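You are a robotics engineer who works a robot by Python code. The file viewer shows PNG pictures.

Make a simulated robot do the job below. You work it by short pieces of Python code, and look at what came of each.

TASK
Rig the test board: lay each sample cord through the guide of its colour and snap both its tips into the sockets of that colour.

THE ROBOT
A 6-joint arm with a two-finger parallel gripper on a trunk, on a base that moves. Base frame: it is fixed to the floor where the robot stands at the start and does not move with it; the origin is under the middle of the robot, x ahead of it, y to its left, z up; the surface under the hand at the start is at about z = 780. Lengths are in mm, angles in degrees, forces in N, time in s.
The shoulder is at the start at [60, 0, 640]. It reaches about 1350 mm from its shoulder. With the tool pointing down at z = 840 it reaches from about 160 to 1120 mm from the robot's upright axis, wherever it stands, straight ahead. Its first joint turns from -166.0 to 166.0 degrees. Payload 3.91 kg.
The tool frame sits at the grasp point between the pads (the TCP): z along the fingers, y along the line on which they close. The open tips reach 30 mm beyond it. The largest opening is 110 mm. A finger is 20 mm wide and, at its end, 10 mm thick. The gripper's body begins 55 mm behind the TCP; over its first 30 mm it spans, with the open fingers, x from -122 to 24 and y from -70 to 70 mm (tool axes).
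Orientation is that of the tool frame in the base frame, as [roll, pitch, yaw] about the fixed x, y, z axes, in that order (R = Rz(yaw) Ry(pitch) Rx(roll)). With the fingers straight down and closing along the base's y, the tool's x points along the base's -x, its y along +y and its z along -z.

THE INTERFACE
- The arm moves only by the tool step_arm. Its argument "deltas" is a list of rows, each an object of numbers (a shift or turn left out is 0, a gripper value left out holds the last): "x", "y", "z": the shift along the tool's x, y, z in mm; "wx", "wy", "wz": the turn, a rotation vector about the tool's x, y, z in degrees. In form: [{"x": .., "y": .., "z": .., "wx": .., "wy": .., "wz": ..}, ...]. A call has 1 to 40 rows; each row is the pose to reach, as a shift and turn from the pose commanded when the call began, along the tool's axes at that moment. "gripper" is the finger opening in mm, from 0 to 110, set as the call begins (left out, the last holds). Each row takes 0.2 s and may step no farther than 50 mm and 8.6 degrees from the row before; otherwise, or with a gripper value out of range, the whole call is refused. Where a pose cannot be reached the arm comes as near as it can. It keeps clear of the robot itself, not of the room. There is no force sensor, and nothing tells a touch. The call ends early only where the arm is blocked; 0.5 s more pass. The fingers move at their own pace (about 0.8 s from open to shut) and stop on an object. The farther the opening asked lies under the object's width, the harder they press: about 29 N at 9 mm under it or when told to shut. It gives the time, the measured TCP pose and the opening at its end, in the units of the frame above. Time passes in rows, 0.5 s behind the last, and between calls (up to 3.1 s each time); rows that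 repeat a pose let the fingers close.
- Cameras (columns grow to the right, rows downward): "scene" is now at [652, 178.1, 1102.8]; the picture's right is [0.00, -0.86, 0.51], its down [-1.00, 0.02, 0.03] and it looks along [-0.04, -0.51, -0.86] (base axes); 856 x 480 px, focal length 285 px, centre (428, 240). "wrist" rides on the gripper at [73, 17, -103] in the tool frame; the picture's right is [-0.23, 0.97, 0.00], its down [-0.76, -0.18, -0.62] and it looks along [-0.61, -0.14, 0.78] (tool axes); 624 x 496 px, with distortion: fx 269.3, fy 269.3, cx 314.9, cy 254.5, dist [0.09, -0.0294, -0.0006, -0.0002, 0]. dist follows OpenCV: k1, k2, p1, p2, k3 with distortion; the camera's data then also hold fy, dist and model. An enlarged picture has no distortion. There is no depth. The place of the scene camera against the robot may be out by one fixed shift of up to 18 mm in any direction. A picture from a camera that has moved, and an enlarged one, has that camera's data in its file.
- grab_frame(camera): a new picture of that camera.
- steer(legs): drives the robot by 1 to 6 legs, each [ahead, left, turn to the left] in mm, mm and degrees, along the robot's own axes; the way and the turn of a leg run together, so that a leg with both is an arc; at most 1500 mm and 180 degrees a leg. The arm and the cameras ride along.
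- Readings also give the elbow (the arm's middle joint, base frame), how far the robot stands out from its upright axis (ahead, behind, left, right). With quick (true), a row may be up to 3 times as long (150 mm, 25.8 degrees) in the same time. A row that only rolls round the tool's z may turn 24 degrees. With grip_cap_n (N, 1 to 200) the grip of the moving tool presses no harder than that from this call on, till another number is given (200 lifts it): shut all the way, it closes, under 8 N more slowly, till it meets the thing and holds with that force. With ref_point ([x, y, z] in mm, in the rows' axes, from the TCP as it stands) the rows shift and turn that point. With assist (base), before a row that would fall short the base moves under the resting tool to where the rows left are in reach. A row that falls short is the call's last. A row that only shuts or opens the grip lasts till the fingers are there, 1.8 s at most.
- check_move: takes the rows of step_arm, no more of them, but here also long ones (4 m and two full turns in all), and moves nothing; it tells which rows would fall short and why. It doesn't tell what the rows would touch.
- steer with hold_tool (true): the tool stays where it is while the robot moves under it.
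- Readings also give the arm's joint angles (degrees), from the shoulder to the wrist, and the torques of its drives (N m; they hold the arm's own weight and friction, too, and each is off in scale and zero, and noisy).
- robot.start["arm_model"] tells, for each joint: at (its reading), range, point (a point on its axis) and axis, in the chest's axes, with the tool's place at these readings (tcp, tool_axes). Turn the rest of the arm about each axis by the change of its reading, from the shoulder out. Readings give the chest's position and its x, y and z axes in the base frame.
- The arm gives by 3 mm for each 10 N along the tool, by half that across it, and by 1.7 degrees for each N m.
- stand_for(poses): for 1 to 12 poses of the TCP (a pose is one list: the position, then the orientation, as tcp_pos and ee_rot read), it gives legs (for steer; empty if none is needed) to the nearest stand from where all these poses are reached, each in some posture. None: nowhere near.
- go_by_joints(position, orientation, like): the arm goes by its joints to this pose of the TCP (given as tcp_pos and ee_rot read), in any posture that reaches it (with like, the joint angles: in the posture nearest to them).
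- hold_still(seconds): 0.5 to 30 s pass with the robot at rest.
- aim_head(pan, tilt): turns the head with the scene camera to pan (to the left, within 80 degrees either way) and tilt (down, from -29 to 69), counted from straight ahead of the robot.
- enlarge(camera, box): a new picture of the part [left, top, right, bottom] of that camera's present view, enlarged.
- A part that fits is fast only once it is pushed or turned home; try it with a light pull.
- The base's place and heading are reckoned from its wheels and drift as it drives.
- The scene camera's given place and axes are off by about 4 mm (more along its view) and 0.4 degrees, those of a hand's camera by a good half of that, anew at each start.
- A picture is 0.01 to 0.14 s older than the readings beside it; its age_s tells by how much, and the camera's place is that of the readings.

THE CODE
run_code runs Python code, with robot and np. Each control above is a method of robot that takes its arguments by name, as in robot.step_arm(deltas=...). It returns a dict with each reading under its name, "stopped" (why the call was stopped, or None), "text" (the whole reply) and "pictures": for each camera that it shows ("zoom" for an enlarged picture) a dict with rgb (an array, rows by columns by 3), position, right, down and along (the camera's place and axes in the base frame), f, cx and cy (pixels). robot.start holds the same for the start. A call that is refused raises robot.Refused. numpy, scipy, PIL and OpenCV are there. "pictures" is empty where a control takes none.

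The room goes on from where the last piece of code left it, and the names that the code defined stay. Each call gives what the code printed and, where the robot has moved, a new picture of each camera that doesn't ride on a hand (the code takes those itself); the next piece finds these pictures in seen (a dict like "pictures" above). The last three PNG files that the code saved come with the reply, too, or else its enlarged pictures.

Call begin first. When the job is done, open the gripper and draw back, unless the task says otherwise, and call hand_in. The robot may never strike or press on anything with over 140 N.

Request:
begin()

```text
The code runs in /workdir/runs/start0.
time: 0.0
tcp_pos: [546.1, 234.1, 1067.1]
ee_rot: [180.0, 0.0, 179.9]
finger_gap: 109.9
joint angles: [-25.8, -5.5, 0.0, 96.2, 0.0, 89.3, 25.8]
joint torques: [0.42, -17.59, -1.22, -21.85, 0.02, 0.04, 0.1]
elbow: [54.9, -3.3, 1234.3]
robot x, y, heading: [-1.6, 1.6, -0.0]
stands out: [670.0, 305.0, 305.0, 305.0]
chest position: [62.3, -0.8, 639.1]
chest axes: [[1.0, 0.0, -0.0024], [0.0, 1.0, -0.0007], [0.0024, 0.0007, 1.0]]
head pan, tilt: [-30.4, 2.1]
at 0 s; pictures: scene
```

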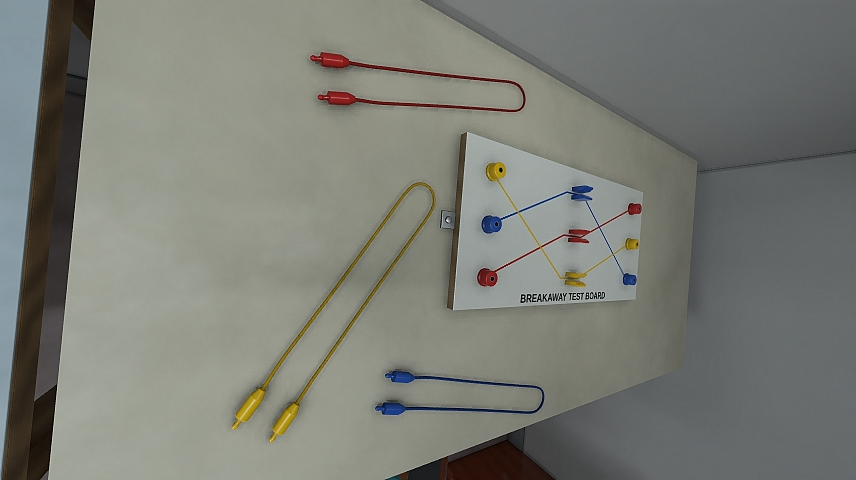

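```python
from PIL import Image
import cv2, json
for k,v in robot.start.items():
    if k=='pictures':
        for c,p in v.items():
            print(c,{a:(b if a!='rgb' else b.shape) for a,b in p.items()})
    else: print(k,':',v)
r=robot.grab_frame(camera='wrist')
print(r['text'])
p=r['pictures']['wrist']
print({a:(b if a!='rgb' else b.shape) for a,b in p.items()})
Image.fromarray(p['rgb']).save('w0.png')
```

```text
stopped : None
text : time: 0.0
tcp_pos: [546.1, 234.1, 1067.1]
ee_rot: [180.0, 0.0, 179.9]
finger_gap: 109.9
joint angles: [-25.8, -5.5, 0.0, 96.2, 0.0, 89.3, 25.8]
joint torques: [0.42, -17.59, -1.22, -21.85, 0.02, 0.04, 0.1]
elbow: [54.9, -3.3, 1234.3]
robot x, y, heading: [-1.6, 1.6, -0.0]
stands out: [670.0, 305.0, 305.0, 305.0]
chest position: [62.3, -0.8, 639.1]
chest axes: [[1.0, 0.0, -0.0024], [0.0, 1.0, -0.0007], [0.0024, 0.0007, 1.0]]
head pan, tilt: [-30.4, 2.1]
time : 0.0
tcp_pos : [546.1, 234.1, 1067.1]
ee_rot : [180.0, 0.0, 179.9]
finger_gap : 109.9
joint angles : [-25.8, -5.5, 0.0, 96.2, 0.0, 89.3, 25.8]
joint torques : [0.42, -17.59, -1.22, -21.85, 0.02, 0.04, 0.1]
elbow : [54.9, -3.3, 1234.3]
robot x, y, heading : [-1.6, 1.6, -0.0]
stands out : [670.0, 305.0, 305.0, 305.0]
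chest position : [62.3, -0.8, 639.1]
chest axes : [[1.0, 0.0, -0.0024], [0.0, 1.0, -0.0007], [0.0024, 0.0007, 1.0]]
head pan, tilt : [-30.4, 2.1]
scene {'position': array([ 652. ,  178.1, 1102.8]), 'right': array([ 4.000e-04, -8.617e-01,  5.074e-01]), 'down': array([-0.9993,  0.0187,  0.0324]), 'along': array([-0.0374, -0.507 , -0.8611]), 'f': 285.1, 'cx': 428.0, 'cy': 240.0, 'age_s': 0.099, 'rgb': (480, 856, 3)}
wrist {'position': array([ 474.6,  251.4, 1169.4]), 'right': array([ 2.280e-01,  9.737e-01, -2.000e-04]), 'down': array([ 0.7617, -0.1782,  0.6229]), 'along': array([ 0.6064, -0.1422, -0.7824]), 'f': 269.3, 'cx': 314.9, 'cy': 254.5, 'fy': 269.3, 'dist': array([ 0.09  , -0.0294, -0.0006, -0.0002,  0.    ]), 'model': 'radial', 'age_s': 0.096, 'rgb': (496, 624, 3)}
arm_model : {'at': [-25.76, -5.55, 0.0, 96.17, -0.04, 89.29, 25.76], 'range': [[-164.0, 164.0], [-84.0, 118.0], [0.0, 0.0], [2.0, 147.0], [-164.0, 164.0], [-115.0, 115.0], [-172.0, 172.0]], 'point': [[-1.2, -0.3, -149.3], [-1.5, -0.4, 0.7], [-17.4, -8.0, 177.6], [-13.1, -5.8, 595.1], [144.9, 70.5, 639.9], [480.0, 232.2, 636.7], [480.3, 232.3, 566.7]], 'axis': [[0.0024, 0.0007, -1.0], [-0.4346, 0.9006, -0.0004], [0.0, 0.0, 0.0], [-0.4346, 0.9006, -0.0004], [0.9006, 0.4345, -0.0084], [-0.4346, 0.9006, -0.0012], [0.0041, 0.0007, -1.0]], 'slides': [False, False, False, False, False, False, False], 'tcp': [480.9, 232.4, 431.8], 'tool_axes': [[-1.0, 0.0, -0.0041], [0.0, 1.0, 0.0007], [0.0041, 0.0007, -1.0]]}
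taken
{'position': array([ 474.6,  251.4, 1169.4]), 'right': array([ 2.280e-01,  9.737e-01, -2.000e-04]), 'down': array([ 0.7617, -0.1782,  0.6229]), 'along': array([ 0.6064, -0.1422, -0.7824]), 'f': 269.3, 'cx': 314.9, 'cy': 254.5, 'fy': 269.3, 'dist': array([ 0.09  , -0.0294, -0.0006, -0.0002,  0.    ]), 'model': 'radial', 'age_s': 0.096, 'rgb': (496, 624, 3)}
at 0 s; pictures: w0.png
```

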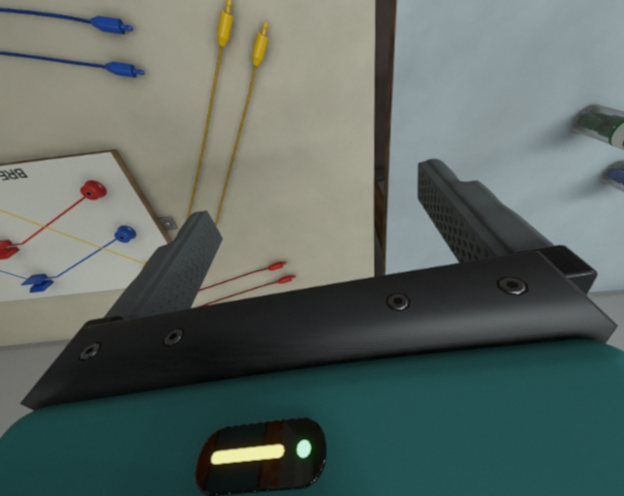

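```python
def sv(p,name):
    Image.fromarray(p['rgb']).save(name)
def zoom(cam,box,name):
    r=robot.enlarge(camera=cam,box=box)
    p=r['pictures']['zoom']; sv(p,name); return p
z1=zoom('scene',[440,120,660,320],'z1.png')
z2=zoom('scene',[290,30,400,120],'z2.png')
z3=zoom('scene',[210,350,430,450],'z3.png')
print({a:(b if a!='rgb' else b.shape) for a,b in z1.items()})
```

```text
{'position': array([ 652. ,  178.1, 1102.8]), 'right': array([ 4.000e-04, -8.617e-01,  5.074e-01]), 'down': array([-0.9993,  0.0187,  0.0324]), 'along': array([-0.0374, -0.507 , -0.8611]), 'f': 684.3, 'cx': 135.2, 'cy': 288.0, 'age_s': 0.099, 'rgb': (480, 856, 3)}
at 0 s; pictures: z1.png, z2.png, z3.png
```

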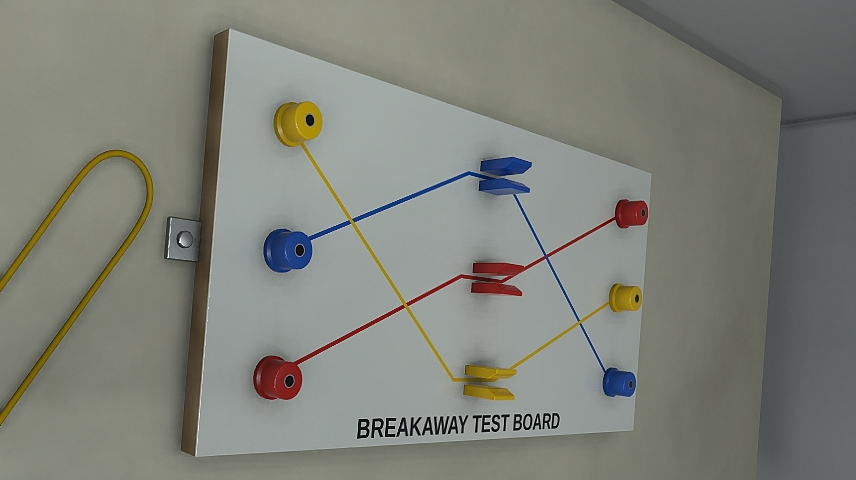

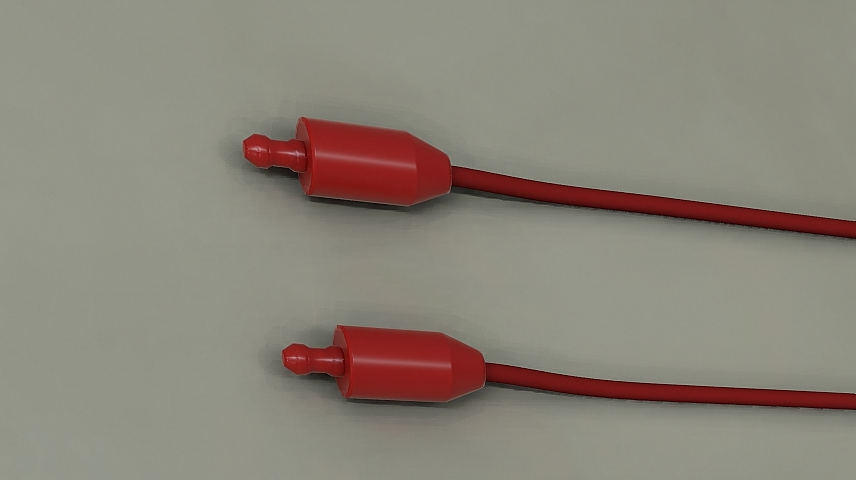

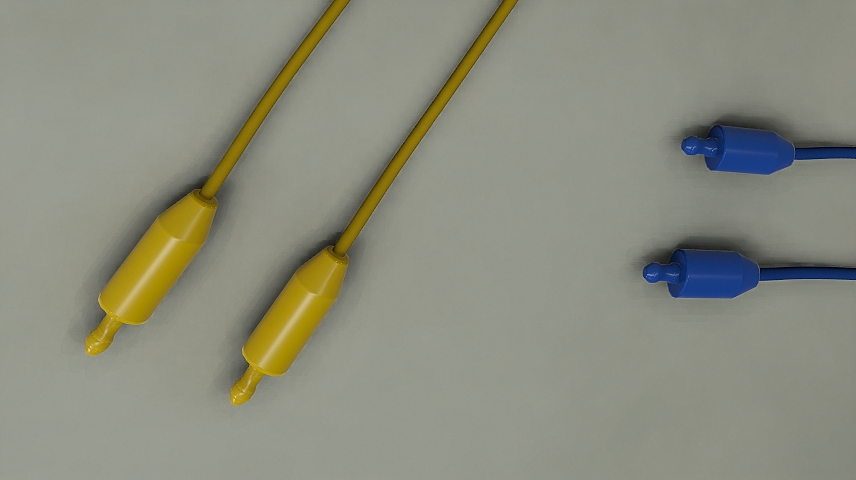

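```python
from scipy.spatial.transform import Rotation as Rot
np.set_printoptions(precision=1,suppress=True,linewidth=150)
def ray(p,u,v):
    if 'dist' in p and p.get('dist') is not None:
        K=np.array([[p['f'],0,p['cx']],[0,p.get('fy',p['f']),p['cy']],[0,0,1.]])
        xy=cv2.undistortPointsIter(np.array([[[u,v]]],float),K,np.array(p['dist'],float),None,None,(3,50,1e-9))[0,0]
    else:
        xy=np.array([(u-p['cx'])/p['f'],(v-p['cy'])/p['f']])
    d=xy[0]*np.array(p['right'])+xy[1]*np.array(p['down'])+np.array(p['along'])
    return np.array(p['position'],float),d/np.linalg.norm(d)
def onz(p,u,v,z):
    o,d=ray(p,u,v); return o+d*(z-o[2])/d[2]
def proj(p,P):
    P=np.atleast_2d(P)-np.array(p['position'])
    c=np.stack([P@p['right'],P@p['down'],P@p['along']],1)
    if 'dist' in p and p.get('dist') is not None:
        K=np.array([[p['f'],0,p['cx']],[0,p.get('fy',p['f']),p['cy']],[0,0,1.]])
        return cv2.projectPoints(c,np.zeros(3),np.zeros(3),K,np.array(p['dist'],float))[0][:,0]
    return np.stack([p['cx']+p['f']*c[:,0]/c[:,2],p['cy']+p['f']*c[:,1]/c[:,2]],1)
def tri(obs):
    A=np.zeros((3,3));b=np.zeros(3);rs=[]
    for p,u,v in obs:
        o,d=ray(p,u,v);M=np.eye(3)-np.outer(d,d);A+=M;b+=M@o;rs.append((o,M))
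    X=np.linalg.solve(A,b)
    return X,[round(float(np.linalg.norm(M@(X-o))),2) for o,M in rs]
s0=robot.start['pictures']['scene']
w0=p
for n,(u,v,z) in dict(r1tip=(310,58,788),r1back=(349,63,788),r2tip=(318,97,788),r2back=(356,100,788),rloop=(525,97,782),
  y1tip=(233,429,788),y1back=(263,388,788),y2tip=(271,442,788),y2back=(297,403,788),yloop=(428,186,782),
  b1tip=(385,375,788),b1back=(415,377,788),b2tip=(375,408,788),b2back=(405,409,788),bloop=(544,399,782),
  c1=(468,132,798),c2=(453,309,798),c3=(636,299,798),c4=(643,192,798),
  sY1=(501,170,815),sB1=(496,224,815),sR1=(492,278,815),sR2=(638,209,815),sY2=(635,244,815),sB2=(632,280,815),
  gB=(580,192,805),gR=(576,236,805),gY=(573,278,805)).items():
    print(n,onz(s0,u,v,z))
print(tri([(s0,492,278),(w0,88,190)]))
print(tri([(s0,496,224),(w0,120,233)]))
print(tri([(s0,233,429),(w0,229,0)]))
print(tri([(s0,271,442),(w0,267,23)]))
print(tri([(s0,385,375),(w0,144,72)]))
```

```text
r1tip [825.1 131.3 788. ]
r1back [831.6  91.9 788. ]
r2tip [788.  124.1 788. ]
r2back [793.9  84.6 788. ]
rloop [ 863.2 -190.4  782. ]
y1tip [466.3 203.2 788. ]
y1back [498.1 178.5 788. ]
y2tip [442.  172.7 788. ]
y2back [473.8 148.7 788. ]
yloop [708.2 -10.8 782. ]
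b1tip [477.7  52.4 788. ]
b1back [464.4  11.9 788. ]
b2tip [441.4  65.2 788. ]
b2back [427.4  26.1 788. ]
bloop [ 352.4 -248.8  782. ]
c1 [781.6 -63.2 798. ]
c2 [546.8 -39.7 798. ]
c3 [ 498.5 -534.3  798. ]
c4 [ 734.6 -552.5  798. ]
sY1 [ 733. -107.  815.]
sB1 [659.3 -98.7 815. ]
sR1 [585.9 -92.3 815. ]
sR2 [ 694.  -492.5  815. ]
sY2 [ 622.1 -484.   815. ]
sB2 [ 548.6 -475.6  815. ]
gB [ 717.5 -306.3  805. ]
gR [ 640.5 -297.2  805. ]
gY [ 567.2 -290.8  805. ]
(array([ 579.1, -119.5,  783.7]), [1.59, 1.59])
(array([ 660.3, -135.5,  774.3]), [1.73, 1.73])
(array([443.1, 187.5, 770.9]), [20.84, 20.84])
(array([455.9, 189.2, 802.5]), [16.58, 16.58])
(array([467.7,  44.8, 770.4]), [0.55, 0.55])
at 0 s; pictures: none, as the robot has not moved
```

```python
r=robot.aim_head(pan=45,tilt=40)
print(r['text'])
for k,pp in r['pictures'].items(): sv(pp,'h1.png')
r=robot.aim_head(pan=-30,tilt=55)
for k,pp in r['pictures'].items(): sv(pp,'h2.png')
r=robot.aim_head(pan=-45,tilt=0)
print(r['text'])
print(r['pictures'].keys())
```

```text
time: 2.3
tcp_pos: [546.2, 233.9, 1066.8]
ee_rot: [-179.9, -0.1, 179.9]
finger_gap: 109.9
joint angles: [-25.7, -5.5, 0.0, 96.2, -0.1, 89.3, 25.7]
joint torques: [0.22, -18.23, -1.61, -21.69, 0.11, 0.03, 0.22]
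elbow: [54.9, -3.3, 1234.3]
robot x, y, heading: [-1.6, 1.6, -0.0]
stands out: [650.0, 305.0, 322.0, 305.0]
chest position: [62.3, -0.7, 639.1]
chest axes: [[1.0, 0.0, -0.0024], [0.0, 1.0, -0.0007], [0.0024, 0.0007, 1.0]]
head pan, tilt: [45.0, 39.9]
time: 5.8
tcp_pos: [546.2, 233.9, 1066.8]
ee_rot: [-179.9, -0.1, 179.9]
finger_gap: 109.9
joint angles: [-25.7, -5.5, 0.0, 96.2, -0.1, 89.3, 25.7]
joint torques: [0.09, -17.99, -1.04, -22.02, 0.11, -0.02, 0.1]
elbow: [54.9, -3.3, 1234.3]
robot x, y, heading: [-1.6, 1.6, -0.0]
stands out: [673.0, 305.0, 305.0, 305.0]
chest position: [62.3, -0.8, 639.1]
chest axes: [[1.0, 0.0, -0.0024], [0.0, 1.0, -0.0007], [0.0024, 0.0007, 1.0]]
head pan, tilt: [-45.0, 0.0]
dict_keys([])
at 6 s; pictures: scene
```

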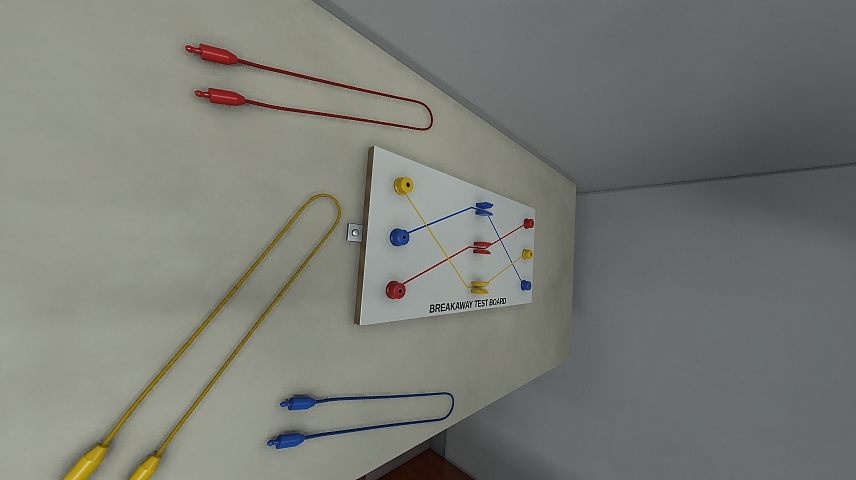

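```python
def info(p): return {a:(np.round(b,3).tolist() if a!='rgb' else b.shape) for a,b in p.items() if a!='model'}
print(info(seen['scene']))
r=robot.step_arm(deltas=[{'z':-20}])
print(r['text'])
r=robot.grab_frame(camera='scene'); print(info(r['pictures']['scene']))
r=robot.aim_head(pan=45,tilt=40)
r=robot.grab_frame(camera='scene'); print(info(r['pictures']['scene'])); sv(r['pictures']['scene'],'h1.png')
r=robot.aim_head(pan=0,tilt=0)
r=robot.grab_frame(camera='scene'); print(info(r['pictures']['scene'])); sv(r['pictures']['scene'],'h2.png')
```

```text
{'position': [656.1, 156.4, 1120.2], 'right': [0.001, -0.706, 0.708], 'down': [-1.0, 0.0, 0.002], 'along': [-0.002, -0.708, -0.706], 'f': 285.1, 'cx': 428.0, 'cy': 240.0, 'age_s': 0.083, 'rgb': (480, 856, 3)}
time: 7.0
tcp_pos: [545.5, 232.7, 1087.8]
ee_rot: [-179.9, -0.1, 179.9]
finger_gap: 109.9
joint angles: [-25.8, -5.3, 0.0, 93.9, -0.1, 91.4, 25.8]
joint torques: [-0.5, -18.74, -1.53, -21.62, 0.09, 0.05, 0.16]
elbow: [51.2, -7.1, 1234.8]
joints allow a turn about the tool's z of: [140.0, -190.0]
robot x, y, heading: [-1.6, 1.6, -0.0]
stands out: [673.0, 305.0, 305.0, 305.0]
chest position: [62.4, -0.7, 639.1]
chest axes: [[1.0, 0.0, -0.0025], [0.0, 1.0, -0.0007], [0.0025, 0.0007, 1.0]]
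head pan, tilt: [-45.0, 0.0]
{'position': [656.1, 156.7, 1140.1], 'right': [0.001, -0.706, 0.708], 'down': [-1.0, 0.0, 0.002], 'along': [-0.002, -0.708, -0.706], 'f': 285.1, 'cx': 428.0, 'cy': 240.0, 'age_s': 0.101, 'rgb': (480, 856, 3)}
{'position': [578.5, 304.0, 1148.1], 'right': [-0.001, -0.708, -0.706], 'down': [-0.764, -0.455, 0.457], 'along': [-0.645, 0.54, -0.541], 'f': 285.1, 'cx': 428.0, 'cy': 240.0, 'age_s': 0.086, 'rgb': (480, 856, 3)}
{'position': [654.5, 233.7, 1109.2], 'right': [0.0, -1.0, -0.001], 'down': [-1.0, 0.0, 0.003], 'along': [-0.003, 0.001, -1.0], 'f': 285.1, 'cx': 428.0, 'cy': 240.0, 'age_s': 0.112, 'rgb': (480, 856, 3)}
at 11 s; pictures: scene, h1.png, h2.png
```

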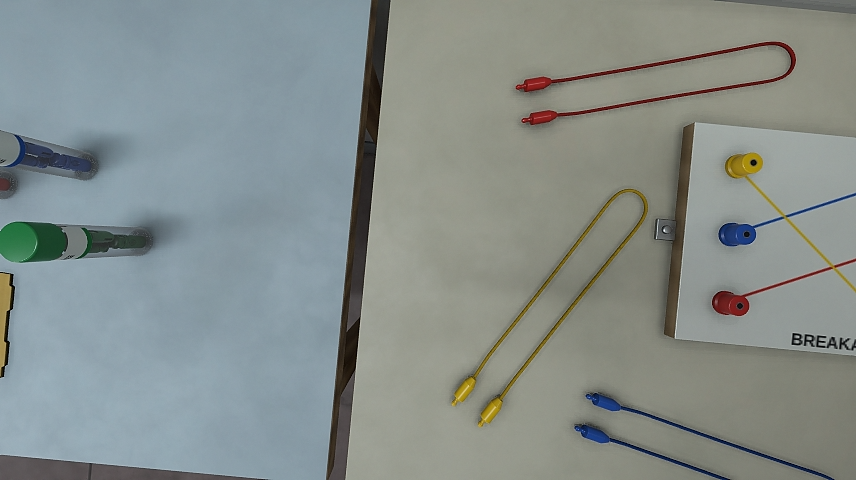

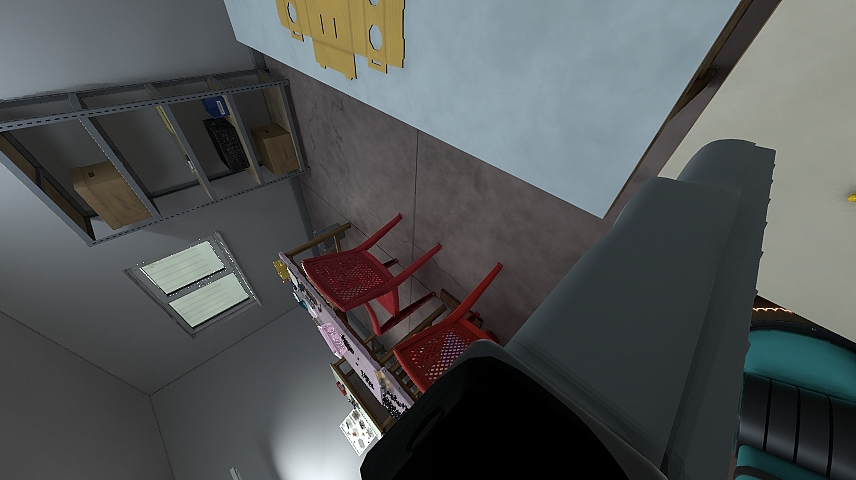

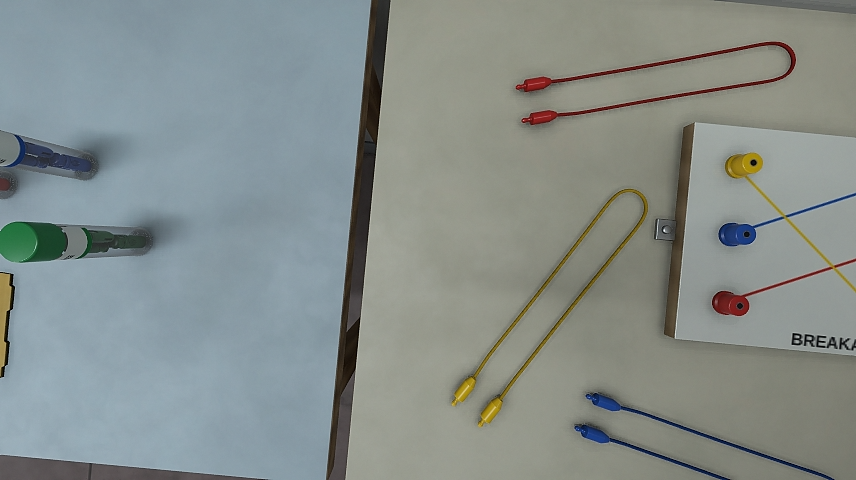

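```python
from scipy.spatial.transform import Slerp
class S: pass
st=S()
def Rm(e): return Rot.from_euler('xyz',e,degrees=True).as_matrix()
def eul(R): return Rot.from_matrix(R).as_euler('xyz',degrees=True)
R0=np.array([[-1.,0,0],[0,1,0],[0,0,-1]])
def Rz(a): return Rot.from_euler('z',a,degrees=True).as_matrix()
def Ry(a): return Rot.from_euler('y',a,degrees=True).as_matrix()
def Rx(a): return Rot.from_euler('x',a,degrees=True).as_matrix()
st.P=np.array([546.1,233.9,1087.0]); st.R=Rm([180,0,179.9]); st.last=None
def upd(r):
    st.last=r; st.Pm=np.array(r['tcp_pos'],float); st.Rm=Rm(r['ee_rot'])
def rows_for(way,step=30,astep=6,P=None,R=None):
    P0=st.P if P is None else P; Rc=st.R if R is None else R
    out=[];Pa,Ra=P0,Rc
    for Pb,Rb in way:
        Pb=np.array(Pb,float)
        rv=Rot.from_matrix(Ra.T@Rb).as_rotvec()
        n=max(1,int(np.ceil(max(np.linalg.norm(Pb-Pa)/step,np.degrees(np.linalg.norm(rv))/astep)-1e-6)))
        for i in range(1,n+1):
            out.append((Pa+(Pb-Pa)*i/n,Ra@Rot.from_rotvec(rv*i/n).as_matrix()))
        Pa,Ra=Pb,Rb
    return out
def todelta(poses,P0,Rc):
    rows=[]
    for P,R in poses:
        d=Rc.T@(P-P0); w=np.degrees(Rot.from_matrix(Rc.T@R).as_rotvec())
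        rows.append(dict(x=float(d[0]),y=float(d[1]),z=float(d[2]),wx=float(w[0]),wy=float(w[1]),wz=float(w[2])))
    return rows
def runposes(poses,grip=None,cap=None,verbose=True):
    i=0
    while i<len(poses):
        ch=[]
        for P,R in poses[i:i+40]:
            if np.degrees(Rot.from_matrix(st.R.T@R).magnitude())>170: break
            ch.append((P,R))
        i+=len(ch)
        kw={}
        if grip is not None: kw['gripper']=float(grip)
        if cap is not None: kw['grip_cap_n']=cap
        r=robot.step_arm(deltas=todelta(ch,st.P,st.R),**kw)
        upd(r); st.P,st.R=ch[-1][0].copy(),ch[-1][1].copy()
        e=st.Pm-st.P; ea=np.degrees(Rot.from_matrix(st.Rm@st.R.T).as_rotvec())
        if r['stopped'] or np.linalg.norm(e)>8 or np.linalg.norm(ea)>3:
            print('!!! STOPPED/OFF',r['text']); print(e,ea)
            raise RuntimeError('stopped')
    if verbose: print('t',r['time'],'at',st.Pm,'err',e,ea,'gap',r['finger_gap'],'q',r['joint angles'])
    return r
def go(P=None,R=None,step=30,astep=6,grip=None,cap=None,verbose=True):
    P=st.P if P is None else np.array(P,float); R=st.R if R is None else R
    return runposes(rows_for([(P,R)],step,astep),grip,cap,verbose)
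def chk(way):
    r=robot.check_move(deltas=todelta([(np.array(P,float),R) for P,R in way],st.P,st.R)); return r['text']
def snap(cam,name=None):
    r=robot.grab_frame(camera=cam); p=dict(r['pictures'][cam]); p['P']=st.P.copy(); p['R']=st.R.copy(); p['Pm']=st.Pm.copy(); p['Rm']=st.Rm.copy(); p['cam']=cam
    if name: sv(p,name)
    return p
def zoom(cam,box,name=None):
    r=robot.enlarge(camera=cam,box=[int(round(b)) for b in box]); p=dict(r['pictures']['zoom']); p['P']=st.P.copy(); p['R']=st.R.copy(); p['Pm']=st.Pm.copy(); p['Rm']=st.Rm.copy(); p['cam']=cam
    if name: sv(p,name)
    return p
def camtool(p):
    return p['R'].T@(p['position']-p['P']), p['Rm'].T@(p['position']-p['Pm']), np.round(p['R'].T@np.array([p['right'],p['down'],p['along']]).T,3).T.tolist()
go([540,-100,1050],R0)
A1=snap('scene','a1.png'); W1=snap('wrist'); print(camtool(A1)); print(camtool(W1))
go([540,-300,1050],R0)
A2=snap('scene','a2.png'); W2=snap('wrist','w2.png'); print(camtool(A2)); print(camtool(W2))
go([540,-300,1050],Rz(-30)@R0)
A3=snap('scene'); W3=snap('wrist'); print(camtool(A3)); print(camtool(W3))
```

```text
t 14.6 at [ 538.4 -101.1 1051.7] err [-1.6 -1.1  1.7] [ 0.   0.1 -0.1] gap 109.9 q [11.9, -10.3, 0.0, 102.3, 0.0, 88.0, -11.9]
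(array([-109.3,   -0.9,  -22.7]), array([-110.9,    0.4,  -21.2]), [[-0.0, -1.0, 0.001], [1.0, -0.0, -0.003], [0.003, 0.001, 1.0]])
(array([  73.7,   16.2, -104.5]), array([  72.3,   17.2, -102.7]), [[-0.229, 0.974, 0.001], [-0.763, -0.179, -0.622], [-0.605, -0.143, 0.783]])
t 16.5 at [ 540.6 -301.  1053.1] err [ 0.6 -1.   3.1] [ 0.1  0.1 -0.1] gap 109.9 q [32.2, -3.0, 0.0, 95.2, 0.1, 87.8, -32.2]
(array([-109.5,   -0.5,  -23.4]), array([-108.9,    0.7,  -20.5]), [[0.0, -1.0, 0.003], [1.0, 0.0, -0.003], [0.003, 0.003, 1.0]])
(array([  72.7,   16.9, -105.4]), array([  73.5,   18. , -102.1]), [[-0.226, 0.974, -0.0], [-0.763, -0.178, -0.621], [-0.605, -0.14, 0.784]])
t 18.2 at [ 540.2 -301.8 1051.1] err [ 0.2 -1.8  1.1] [ 0.2 -0.  -0. ] gap 109.9 q [32.3, -3.0, 0.0, 95.3, 0.2, 87.7, -2.3]
(array([-110.5,   -1.2,  -22.4]), array([-109.4,    0.3,  -21.5]), [[0.0, -1.0, 0.005], [1.0, 0.0, -0.003], [0.003, 0.005, 1.0]])
(array([  72.7,   15.4, -104.6]), array([  74. ,   17.2, -103.3]), [[-0.228, 0.974, -0.002], [-0.763, -0.18, -0.621], [-0.605, -0.14, 0.784]])
at 18 s; pictures: scene, a1.png, a2.png, w2.png
```

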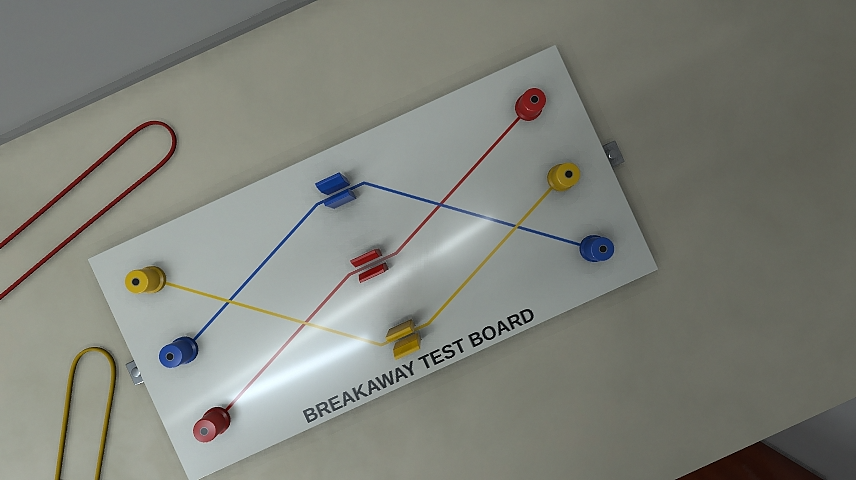

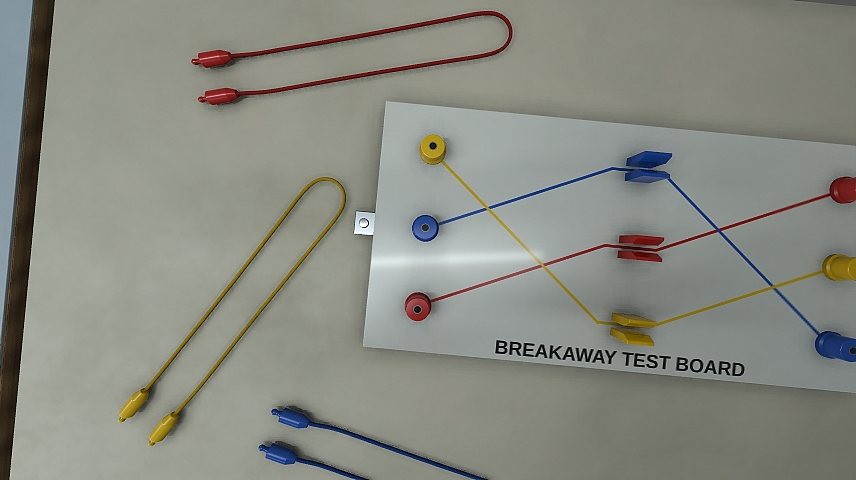

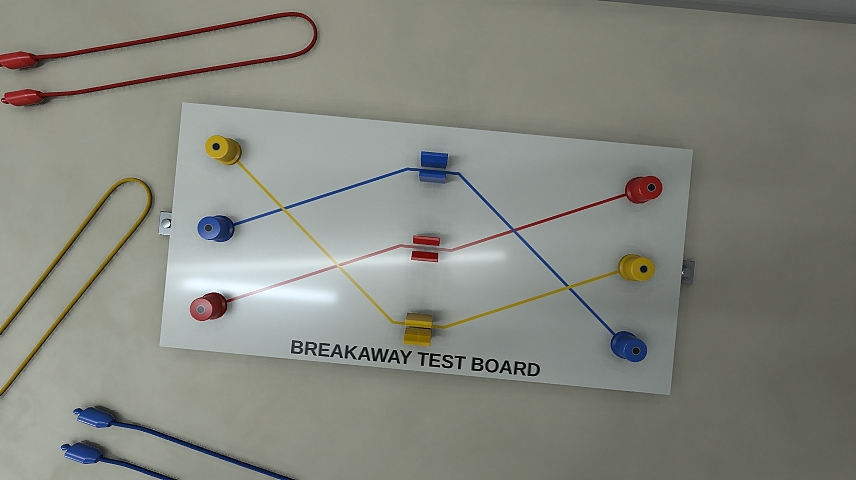

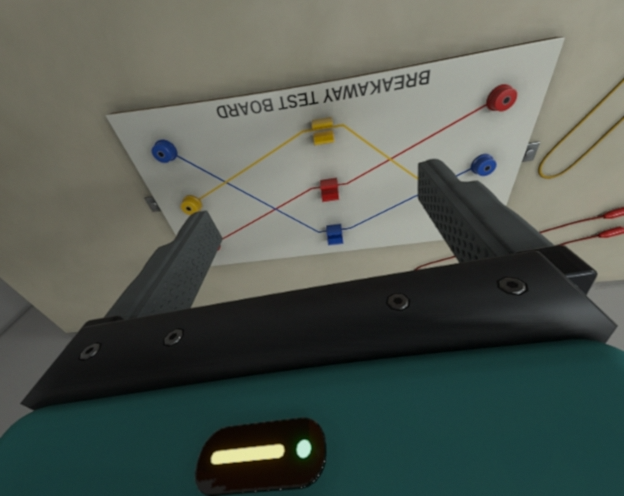

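```python
pts={}
for n,o in dict(sY1=[(A1,433,146),(A2,216,146.5),(A3,135,282)],sB1=[(A1,425,227.5),(A2,208.5,228),(A3,170,355)],sR1=[(A1,418,308),(A2,201.5,308),(A3,204,431)],
   sB2=[(A1,853,350),(A2,636,350.5),(A3,603,249)],sR2=[(A2,651.5,187),(A3,534.5,99.5)],sY2=[(A2,643.5,269),(A3,568.5,174)],
   c1=[(A1,386,101),(A2,183,102.5),(A3,88,259)],c2=[(A1,363,347),(A2,160,346)],c3=[(A2,670,395),(A3,658,269)],c4=[(A2,693,149),(A3,556,45)],
   r2=[(A1,197,99),(A2,1,100)],b1=[(A1,272,411),(A2,73,411)]).items():
    pts[n],e=tri(o); print(n,pts[n],e)
go([540,-300,1000],R0)
zoom('scene',[358,100,500,200],'z1.png');zoom('scene',[358,210,500,290],'z2.png');zoom('scene',[90,270,232,350],'z3.png')
```

```text
sY1 [ 734.5 -105.3  813.8] [0.7, 0.81, 1.18]
sB1 [660.6 -98.  812.8] [0.73, 0.86, 1.49]
sR1 [586.6 -91.7 813.8] [0.17, 0.81, 0.72]
sB2 [ 548.1 -489.1  812.2] [0.22, 0.7, 0.52]
sR2 [ 696.2 -499.7  817.3] [0.07, 0.07]
sY2 [ 623.2 -492.2  818.3] [0.29, 0.29]
c1 [783.3 -60.1 796.5] [0.45, 1.03, 1.27]
c2 [544.7 -37.4 795.8] [0.38, 0.38]
c3 [ 503.2 -527.7  804.3] [0.54, 0.54]
c4 [ 736.3 -555.3  797. ] [0.32, 0.32]
r2 [789.8 130.9 786.9] [0.16, 0.16]
b1 [478.7  54.  790.9] [0.24, 0.24]
t 20.3 at [ 539.6 -300.4 1002. ] err [-0.4 -0.4  2. ] [ 0.3 -0.  -0.1] gap 109.9 q [32.2, -3.0, 0.0, 100.5, 0.3, 82.6, -32.3]
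at 20 s; pictures: scene, z1.png, z2.png, z3.png
```

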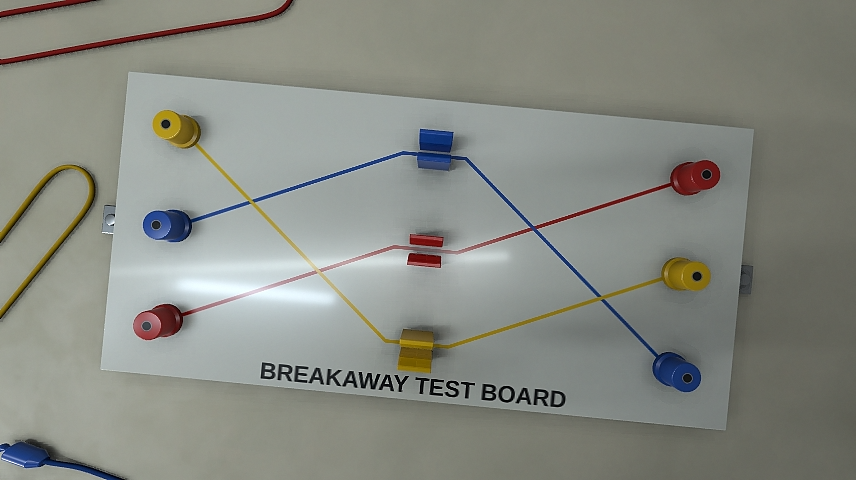

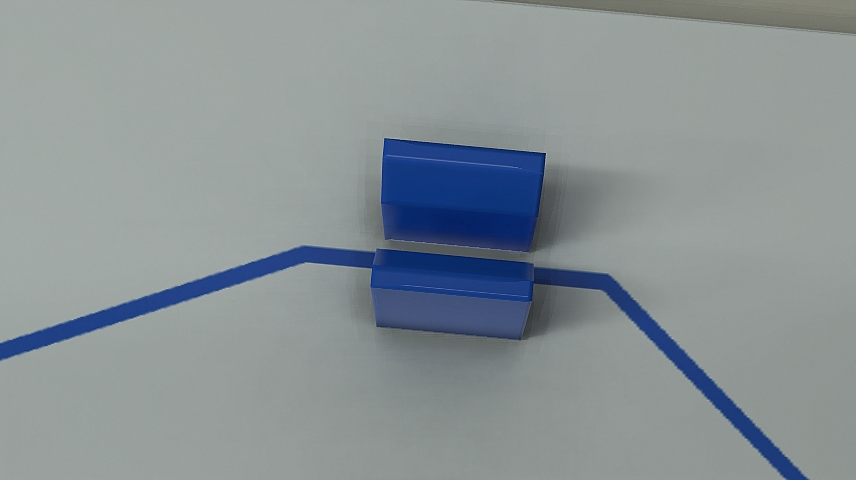

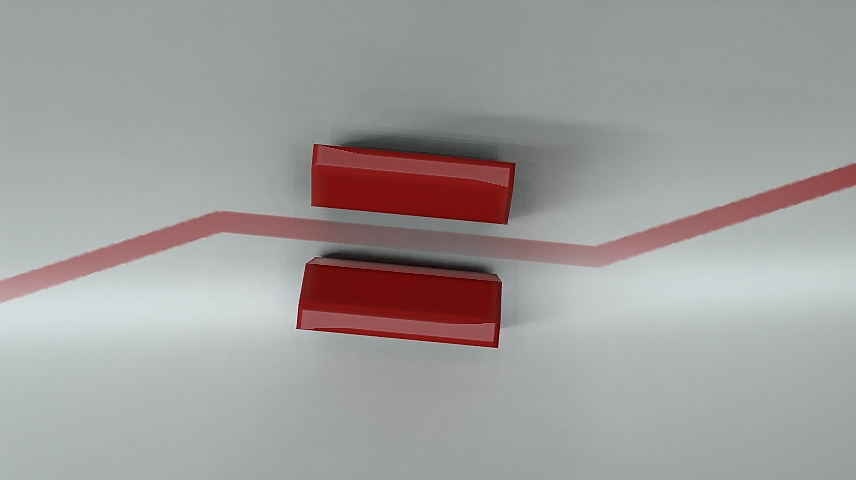

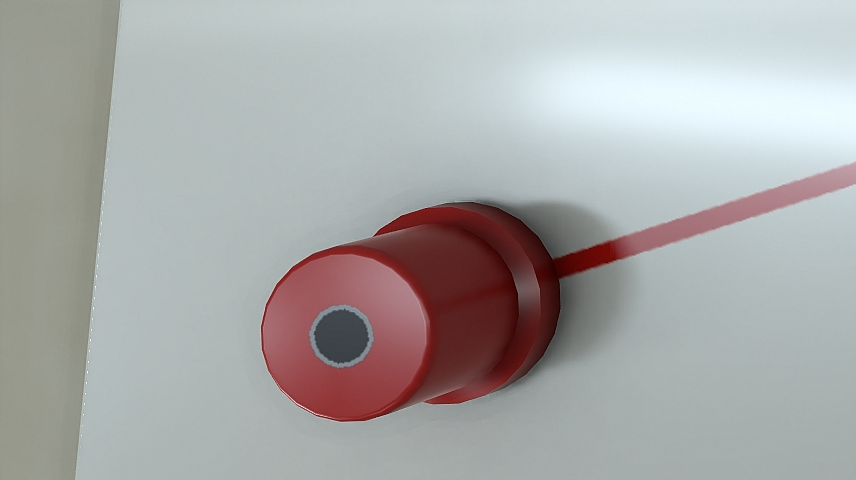

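```python
import time
SN=['sY1','sB1','sR1','sR2','sY2','sB2']
for n in SN: pts[n][2]=814
def findhole(z,X):
    # dark disc near predicted place
    uv=proj(z,X)[0]; d=np.linalg.norm(X-z['position']); depth=(X-z['position'])@z['along']
    rad=z['f']*3.5/depth
    im=cv2.GaussianBlur(z['rgb'],(0,0),1.2).astype(float)
    mx=im.max(2); mn=im.min(2); sat=(mx-mn)/(mx+1)
    m=(sat<0.42).astype(np.uint8)
    n,lab,stt,cen=cv2.connectedComponentsWithStats(m)
    best=None
    for i in range(1,n):
        a=stt[i,4]
        if a<0.35*np.pi*rad**2 or a>2.5*np.pi*rad**2: continue
        w,h=stt[i,2],stt[i,3]
        if a/(w*h)<0.6: continue
        if np.median(mx[lab==i])>125: continue
        dd=np.linalg.norm(cen[i]-uv)
        if dd<rad*4 and (best is None or dd<best[0]): best=(dd,cen[i],a/(np.pi*rad**2))
    return best
def look(cam,X,base,half=None):
    uv=proj(base,X)[0]; H,W=base['rgb'].shape[:2]
    if (X-base['position'])@base['along']<20: return None
    hw,hh=W/12,H/12
    if half: hw,hh=half,half*H/W
    if not(10<uv[0]<W-10 and 10<uv[1]<H-10): return None
    u=np.clip(uv[0],hw,W-hw); v=np.clip(uv[1],hh,H-hh)
    return zoom(cam,[u-hw,v-hh,u+hw,v+hh])
obs=[]; views=[]
def collect():
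    vi=len(views); s=snap('scene'); w=snap('wrist'); views.append((s,w)); out=[]
    for cam,b in (('scene',s),('wrist',w)):
        for n in SN:
            z=look(cam,pts[n],b)
            if z is None: continue
            f=findhole(z,pts[n])
            if f is None: out.append((cam[0],n,None)); continue
            zz={k:v for k,v in z.items() if k!='rgb'}
            zz['crop']=z['rgb'][max(0,int(f[1][1])-50):int(f[1][1])+50,max(0,int(f[1][0])-50):int(f[1][0])+50].copy()
            obs.append((vi,cam,n,zz,f[1])); out.append((cam[0],n,round(f[0],1),round(f[2],2)))
    print(out)
t=time.time(); collect(); print(time.time()-t)
go([540,-300,1040],Rz(-30)@R0); collect()
go([540,-300,1040],Rz(35)@R0); collect()
print(time.time()-t, st.last['time'])
```

```text
[('s', 'sY1', np.float64(6.0), np.float64(1.22)), ('s', 'sB1', np.float64(8.0), np.float64(1.25)), ('s', 'sR1', None), ('s', 'sR2', np.float64(15.8), np.float64(1.25)), ('s', 'sY2', np.float64(22.5), np.float64(1.22)), ('s', 'sB2', np.float64(9.1), np.float64(1.23)), ('w', 'sY1', None), ('w', 'sB1', np.float64(65.1), np.float64(1.23)), ('w', 'sR1', None), ('w', 'sR2', None), ('w', 'sY2', None), ('w', 'sB2', np.float64(72.4), np.float64(1.27))]
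9.261542081832886
t 21.8 at [ 539.7 -301.4 1042.6] err [-0.3 -1.4  2.6] [0.3 0.2 0.3] gap 109.9 q [32.2, -3.0, 0.0, 96.2, 0.2, 86.9, -2.6]
[('s', 'sY1', np.float64(5.2), np.float64(1.23)), ('s', 'sB1', np.float64(1.7), np.float64(1.24)), ('s', 'sR1', None), ('s', 'sR2', np.float64(18.1), np.float64(1.25)), ('s', 'sY2', np.float64(21.5), np.float64(1.22)), ('s', 'sB2', np.float64(6.8), np.float64(1.23)), ('w', 'sY1', np.float64(67.6), np.float64(1.33)), ('w', 'sB1', np.float64(86.1), np.float64(1.6)), ('w', 'sR2', np.float64(38.7), np.float64(0.92)), ('w', 'sY2', np.float64(49.4), np.float64(0.92)), ('w', 'sB2', None)]
t 24.4 at [ 539.4 -300.1 1041.9] err [-0.6 -0.1  1.9] [-0.1  0.   0.3] gap 109.9 q [32.0, -3.2, 0.0, 96.5, -0.1, 86.4, -67.3]
[('s', 'sY1', np.float64(15.0), np.float64(1.22)), ('s', 'sB1', np.float64(17.4), np.float64(1.25)), ('s', 'sR1', None), ('s', 'sR2', np.float64(17.4), np.float64(1.24)), ('s', 'sY2', np.float64(24.9), np.float64(1.21)), ('w', 'sY1', None), ('w', 'sB1', np.float64(46.1), np.float64(1.06)), ('w', 'sR1', None), ('w', 'sR2', np.float64(65.8), np.float64(1.26)), ('w', 'sY2', None), ('w', 'sB2', None)]
31.11468529701233 24.4
at 24 s; pictures: scene, 071_zoom.png, 072_zoom.png, 073_zoom.png
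```

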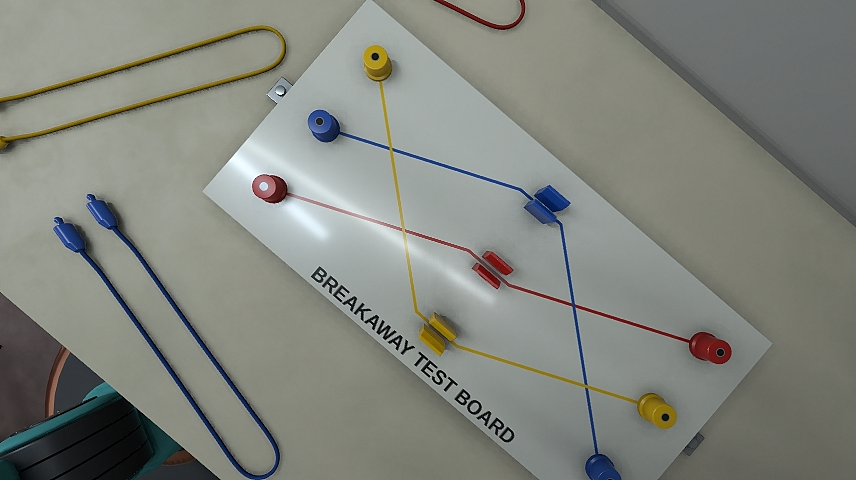

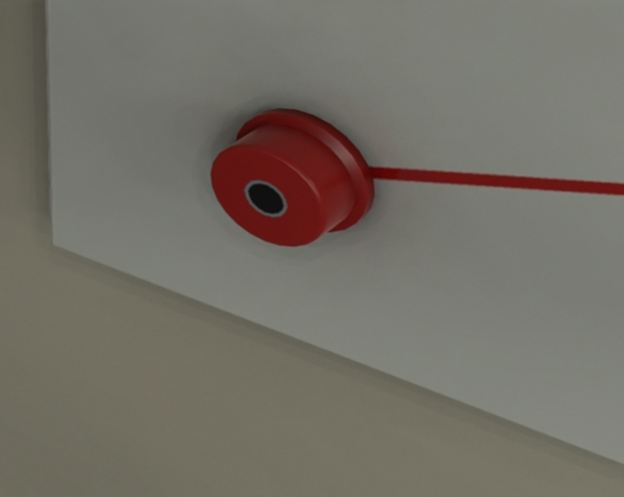

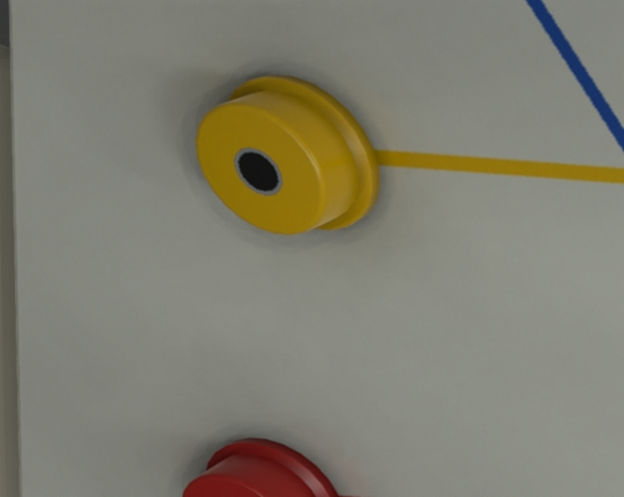

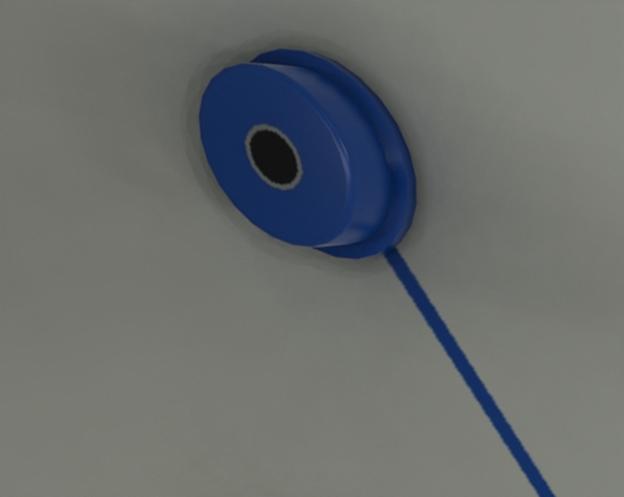

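```python
def colmask(rgb,c):
    hsv=cv2.cvtColor(cv2.GaussianBlur(rgb,(0,0),1.0),cv2.COLOR_RGB2HSV).astype(int); h,s,v=hsv[...,0],hsv[...,1],hsv[...,2]
    if c=='R': m=((h<8)|(h>168))&(s>70)
    elif c=='Y': m=(h>16)&(h<33)&(s>120)
    else: m=(h>100)&(h<122)&(s>110)
    return m&(v>28)
def findhole(z,X,c,maxd=25):
    uv=proj(z,X)[0]; depth=(X-z['position'])@z['along']
    sc=z['f']/depth; rad=sc*3.8
    m=colmask(z['rgb'],c)
    inv=cv2.morphologyEx((~m).astype(np.uint8),cv2.MORPH_CLOSE,np.ones((5,5),np.uint8))
    cs,_=cv2.findContours(inv,cv2.RETR_CCOMP,cv2.CHAIN_APPROX_NONE)
    best=None
    for cc in cs:
        a=cv2.contourArea(cc)
        if a<0.3*np.pi*rad**2 or a>2.5*np.pi*rad**2 or len(cc)<8: continue
        (x,y),(A,B),ang=cv2.fitEllipse(cc)
        if not 0.93<a/(np.pi*A*B/4)<1.07: continue
        if inv[int(np.clip(y,0,inv.shape[0]-1)),int(np.clip(x,0,inv.shape[1]-1))]==0: continue
        dd=np.linalg.norm(np.array([x,y])-uv)
        if dd<maxd*sc and (best is None or dd<best[0]): best=(dd,np.array([x,y]),a/(np.pi*rad**2))
    return best
def collect():
    vi=len(views); s=snap('scene'); w=snap('wrist'); views.append((s,w)); out=[]
    for cam,b in (('scene',s),('wrist',w)):
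        for n in SN:
            z=look(cam,pts[n],b)
            if z is None: continue
            f=findhole(z,pts[n],n[1])
            if f is None: out.append(cam[0]+n+'-'); continue
            zz={k:v for k,v in z.items() if k!='rgb'}
            obs.append((vi,cam,n,zz,f[1])); out.append('%s%s:%.0f/%.2f'%(cam[0],n,f[0],f[2]))
    print(out)
collect()
go([640,-300,1040],Rz(90)@R0); collect()
go([640,-200,1000],Rz(90)@R0); collect()
go([640,-200,1000],R0); 
go([640,-300,1040],Rz(-90)@R0); collect()
go([640,-400,1000],Rz(-90)@R0); collect()
go([700,-300,1020],Rz(-175)@R0); collect()
sv(views[-1][1],'w.png')
```

```text
['ssY1:15/1.01', 'ssB1:17/1.03', 'ssR1-', 'ssR2:17/0.97', 'ssY2:25/1.00', 'wsY1-', 'wsB1:46/0.85', 'wsR1-', 'wsR2:66/0.94', 'wsY2:92/1.15', 'wsB2:97/1.39']
t 27.0 at [ 639.2 -300.9 1041.9] err [-0.8 -0.9  1.9] [-0.1  0.2 -0. ] gap 109.9 q [27.4, 5.3, 0.0, 87.0, -0.1, 87.6, -117.4]
['ssY1:22/1.01', 'ssB1:24/1.05', 'ssR1-', 'wsY1:29/0.77', 'wsB1:35/0.86', 'wsR1-']
t 28.3 at [ 639.9 -201.  1001.7] err [-0.1 -1.   1.7] [-0.2  0.2 -0.1] gap 109.9 q [19.1, 1.5, 0.0, 95.6, -0.2, 82.9, -108.9]
['ssY1:17/1.01', 'ssB1:20/1.02', 'ssR1:15/1.01', 'wsY1:36/0.87', 'wsB1:43/0.98', 'wsR1:49/1.35']
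t 31.7 at [ 639.5 -200.3 1001.2] err [-0.5 -0.3  1.2] [ 0.3 -0.1  0. ] gap 109.9 q [19.2, 1.4, 0.0, 95.8, 0.3, 82.8, -19.2]
t 35.3 at [ 639.4 -299.9 1040.8] err [-0.6  0.1  0.8] [-0.1 -0.   0.1] gap 109.9 q [27.4, 5.2, 0.0, 87.1, -0.1, 87.4, 62.6]
['ssR2:28/0.98', 'ssY2:25/1.03', 'ssB2:17/1.00', 'wsR2:30/0.70', 'wsY2:33/0.74', 'wsB2:33/0.78']
t 36.7 at [ 639.2 -401.5 1002.1] err [-0.8 -1.5  2.1] [0.1 0.1 0.1] gap 109.9 q [34.7, 10.3, 0.0, 85.0, 0.0, 84.6, 55.2]
['ssR2:38/1.00', 'ssY2:40/1.22', 'ssB2:22/1.01', 'wsR2:40/0.82', 'wsY2:44/0.85', 'wsB2:41/0.87']
t 40.2 at [ 700.2 -300.2 1022.3] err [ 0.2 -0.2  2.3] [-0.2  0.3  0.1] gap 109.9 q [25.1, 10.6, 0.0, 82.6, -0.2, 86.8, 149.7]
['ssY1:31/1.02', 'ssB1:31/1.02', 'ssR1:28/1.05', 'ssR2:46/0.99', 'ssY2:42/1.01', 'ssB2:24/1.01', 'wsY1-', 'wsB1-', 'wsR1-', 'wsR2:33/1.11', 'wsY2:25/0.95', 'wsB2-']
at 40 s; pictures: scene, w.png
```

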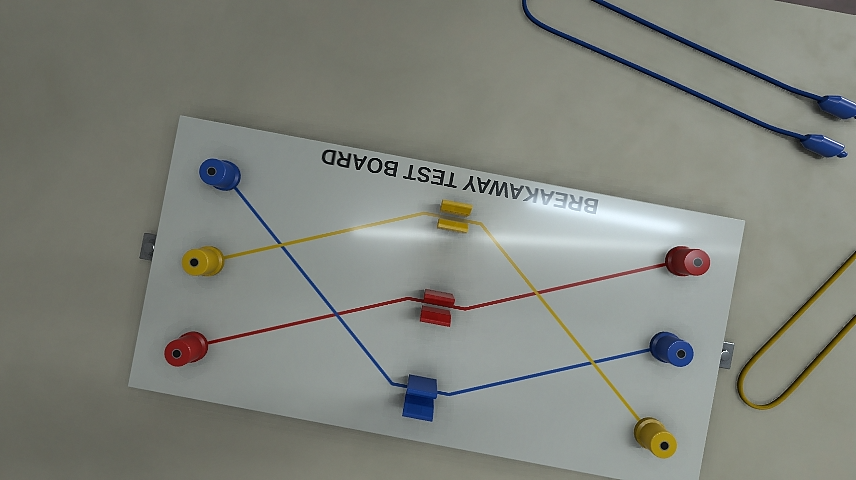

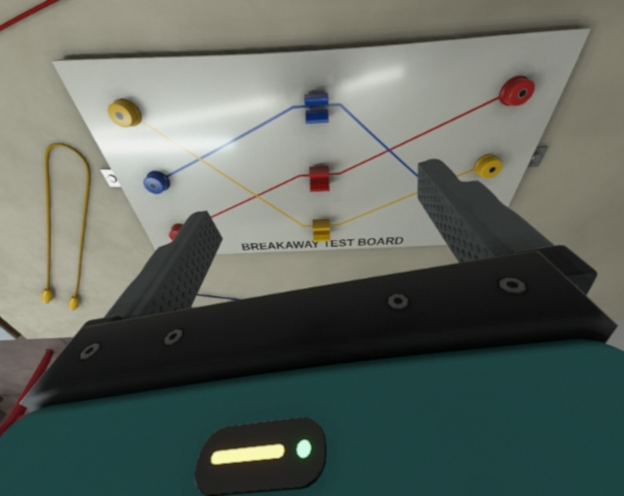

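```python
def RT(yaw,t): return Rz(yaw)@R0@Ry(t)
go([640,-300,1020],RT(-90,0))
go([640,-230,960],RT(-90,-40)); collect()
go([640,-420,1020],RT(-90,35)); collect()
go([600,-300,1020],RT(0,0))
go([620,-300,1000],RT(0,30)); collect()
go([450,-300,950],RT(0,-35)); collect()
go([480,-100,930],RT(0,-20)); collect()
sv(views[-1][1],'w.png')
from scipy.optimize import least_squares
def corr(p,cp):
    # cp: tool-frame shift(3), tool-frame rotvec deg(3), base shift(3)
    q=dict(p); R=p['R']
    dR=Rot.from_rotvec(R@np.radians(cp[3:6])).as_matrix()
    q['position']=p['position']+R@cp[:3]+cp[6:9]
    for k in('right','down','along'): q[k]=dR@p[k]
    return q
def res(x,show=False):
    X=dict(zip(SN,x[:18].reshape(6,3))); cs=x[18:27]; cw=np.r_[x[27:33],0,0,0]
    out=[]
    for vi,cam,n,z,uv in obs:
        q=corr(z,cs if cam=='scene' else cw)
        e=(proj(q,X[n])[0]-uv)/z['f']*((X[n]-q['position'])@q['along'])
        out+=list(e)
        if show: print(vi,cam,n,e)
    out+=list(cs[:3]/10)+list(cs[3:6]/1)+list(cs[6:9]/20)+list(cw[:3]/5)+list(cw[3:6]/0.6)
    return np.array(out)
x0=np.r_[np.array([pts[n] for n in SN]).ravel(),np.zeros(15)]
sol=least_squares(res,x0,loss='soft_l1')
np.set_printoptions(precision=2)
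print(sol.x[:18].reshape(6,3)); print(sol.x[18:27],sol.x[27:]); rr=res(sol.x); print(np.sqrt(np.mean(rr**2)),np.abs(rr).max())
```

```text
t 43.7 at [ 639.4 -300.5 1021.4] err [-0.6 -0.5  1.4] [0.3 0.  0.2] gap 109.9 q [27.5, 5.3, 0.0, 89.2, 0.2, 85.6, 62.3]
t 46.4 at [ 640.4 -231.   960.9] err [ 0.4 -1.   0.9] [0.1 0.2 0.4] gap 109.9 q [9.7, 0.1, 0.0, 106.5, -42.1, 71.0, 93.4]
['ssR2:33/0.69', 'ssY2:36/0.72', 'ssB2:27/0.75', 'wsR2:32/0.35', 'wsY2:33/0.40', 'wsB2:35/0.44']
t 50.3 at [ 637.8 -420.9 1022.6] err [-2.2 -0.9  2.6] [-0.1  0.1  0.2] gap 109.9 q [42.9, 19.0, 0.0, 74.9, 26.3, 109.3, 50.6]
['ssY1:23/0.43', 'ssB1:20/0.42', 'ssR1-', 'ssR2:40/1.14', 'ssY2:19/1.17', 'ssB2:63/1.06', 'wsR2-', 'wsY2-', 'wsB2-']
t 54.1 at [ 600.2 -300.5 1021.3] err [ 0.2 -0.5  1.3] [-0.1 -0.1 -0. ] gap 109.9 q [29.2, 1.8, 0.0, 93.2, -0.1, 84.8, -29.3]
t 55.8 at [ 620.4 -301.1 1001.9] err [ 0.4 -1.1  1.9] [0.  0.  0.2] gap 109.9 q [24.4, 12.6, 0.0, 84.9, -12.8, 109.5, -26.1]
['ssB1-', 'ssR1:32/0.75', 'ssR2:30/1.02', 'ssY2:34/0.83', 'ssB2:21/0.69', 'wsY1-', 'wsB1:68/1.17', 'wsR1:74/1.39', 'wsR2-', 'wsY2-', 'wsB2:48/0.98']
t 59.3 at [ 451.3 -301.4  952.3] err [ 1.3 -1.4  2.3] [0.2 0.2 0.2] gap 109.9 q [48.0, -17.6, 0.0, 122.7, 31.6, 54.5, -62.2]
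['ssY1:17/0.72', 'ssB1:20/0.85', 'ssR1:21/1.01', 'ssR2:16/0.73', 'ssY2:18/0.91', 'ssB2:50/1.12', 'wsY1-', 'wsB1:60/0.61', 'wsR1:93/0.75', 'wsR2-', 'wsY2:77/0.53', 'wsB2:91/0.73']
t 61.3 at [480.  -99.5 933.8] err [0.  0.5 3.8] [0. 0. 0.] gap 109.9 q [16.0, -22.2, 0.0, 125.4, 6.4, 57.7, -18.6]
['ssY1:9/0.79', 'ssB1:11/0.90', 'ssR1:17/1.04', 'wsY1:39/0.47', 'wsB1:51/0.62', 'wsR1:72/0.73', 'wsR2:51/0.32', 'wsY2:75/0.51']
[[ 728.19 -106.59  809.6 ]
 [ 653.32  -99.61  809.65]
 [ 578.83  -92.62  809.49]
 [ 690.97 -506.19  809.08]
 [ 615.99 -499.18  809.03]
 [ 540.99 -491.88  809.46]]
[ -1.16  -0.18  -7.65   0.16  -0.15  -0.05  -8.13  -1.05 -10.19] [-4.41  2.91  1.77  0.12 -0.06  0.35]
0.53273972526847 1.8133839021165898
at 61 s; pictures: scene, w.png
```

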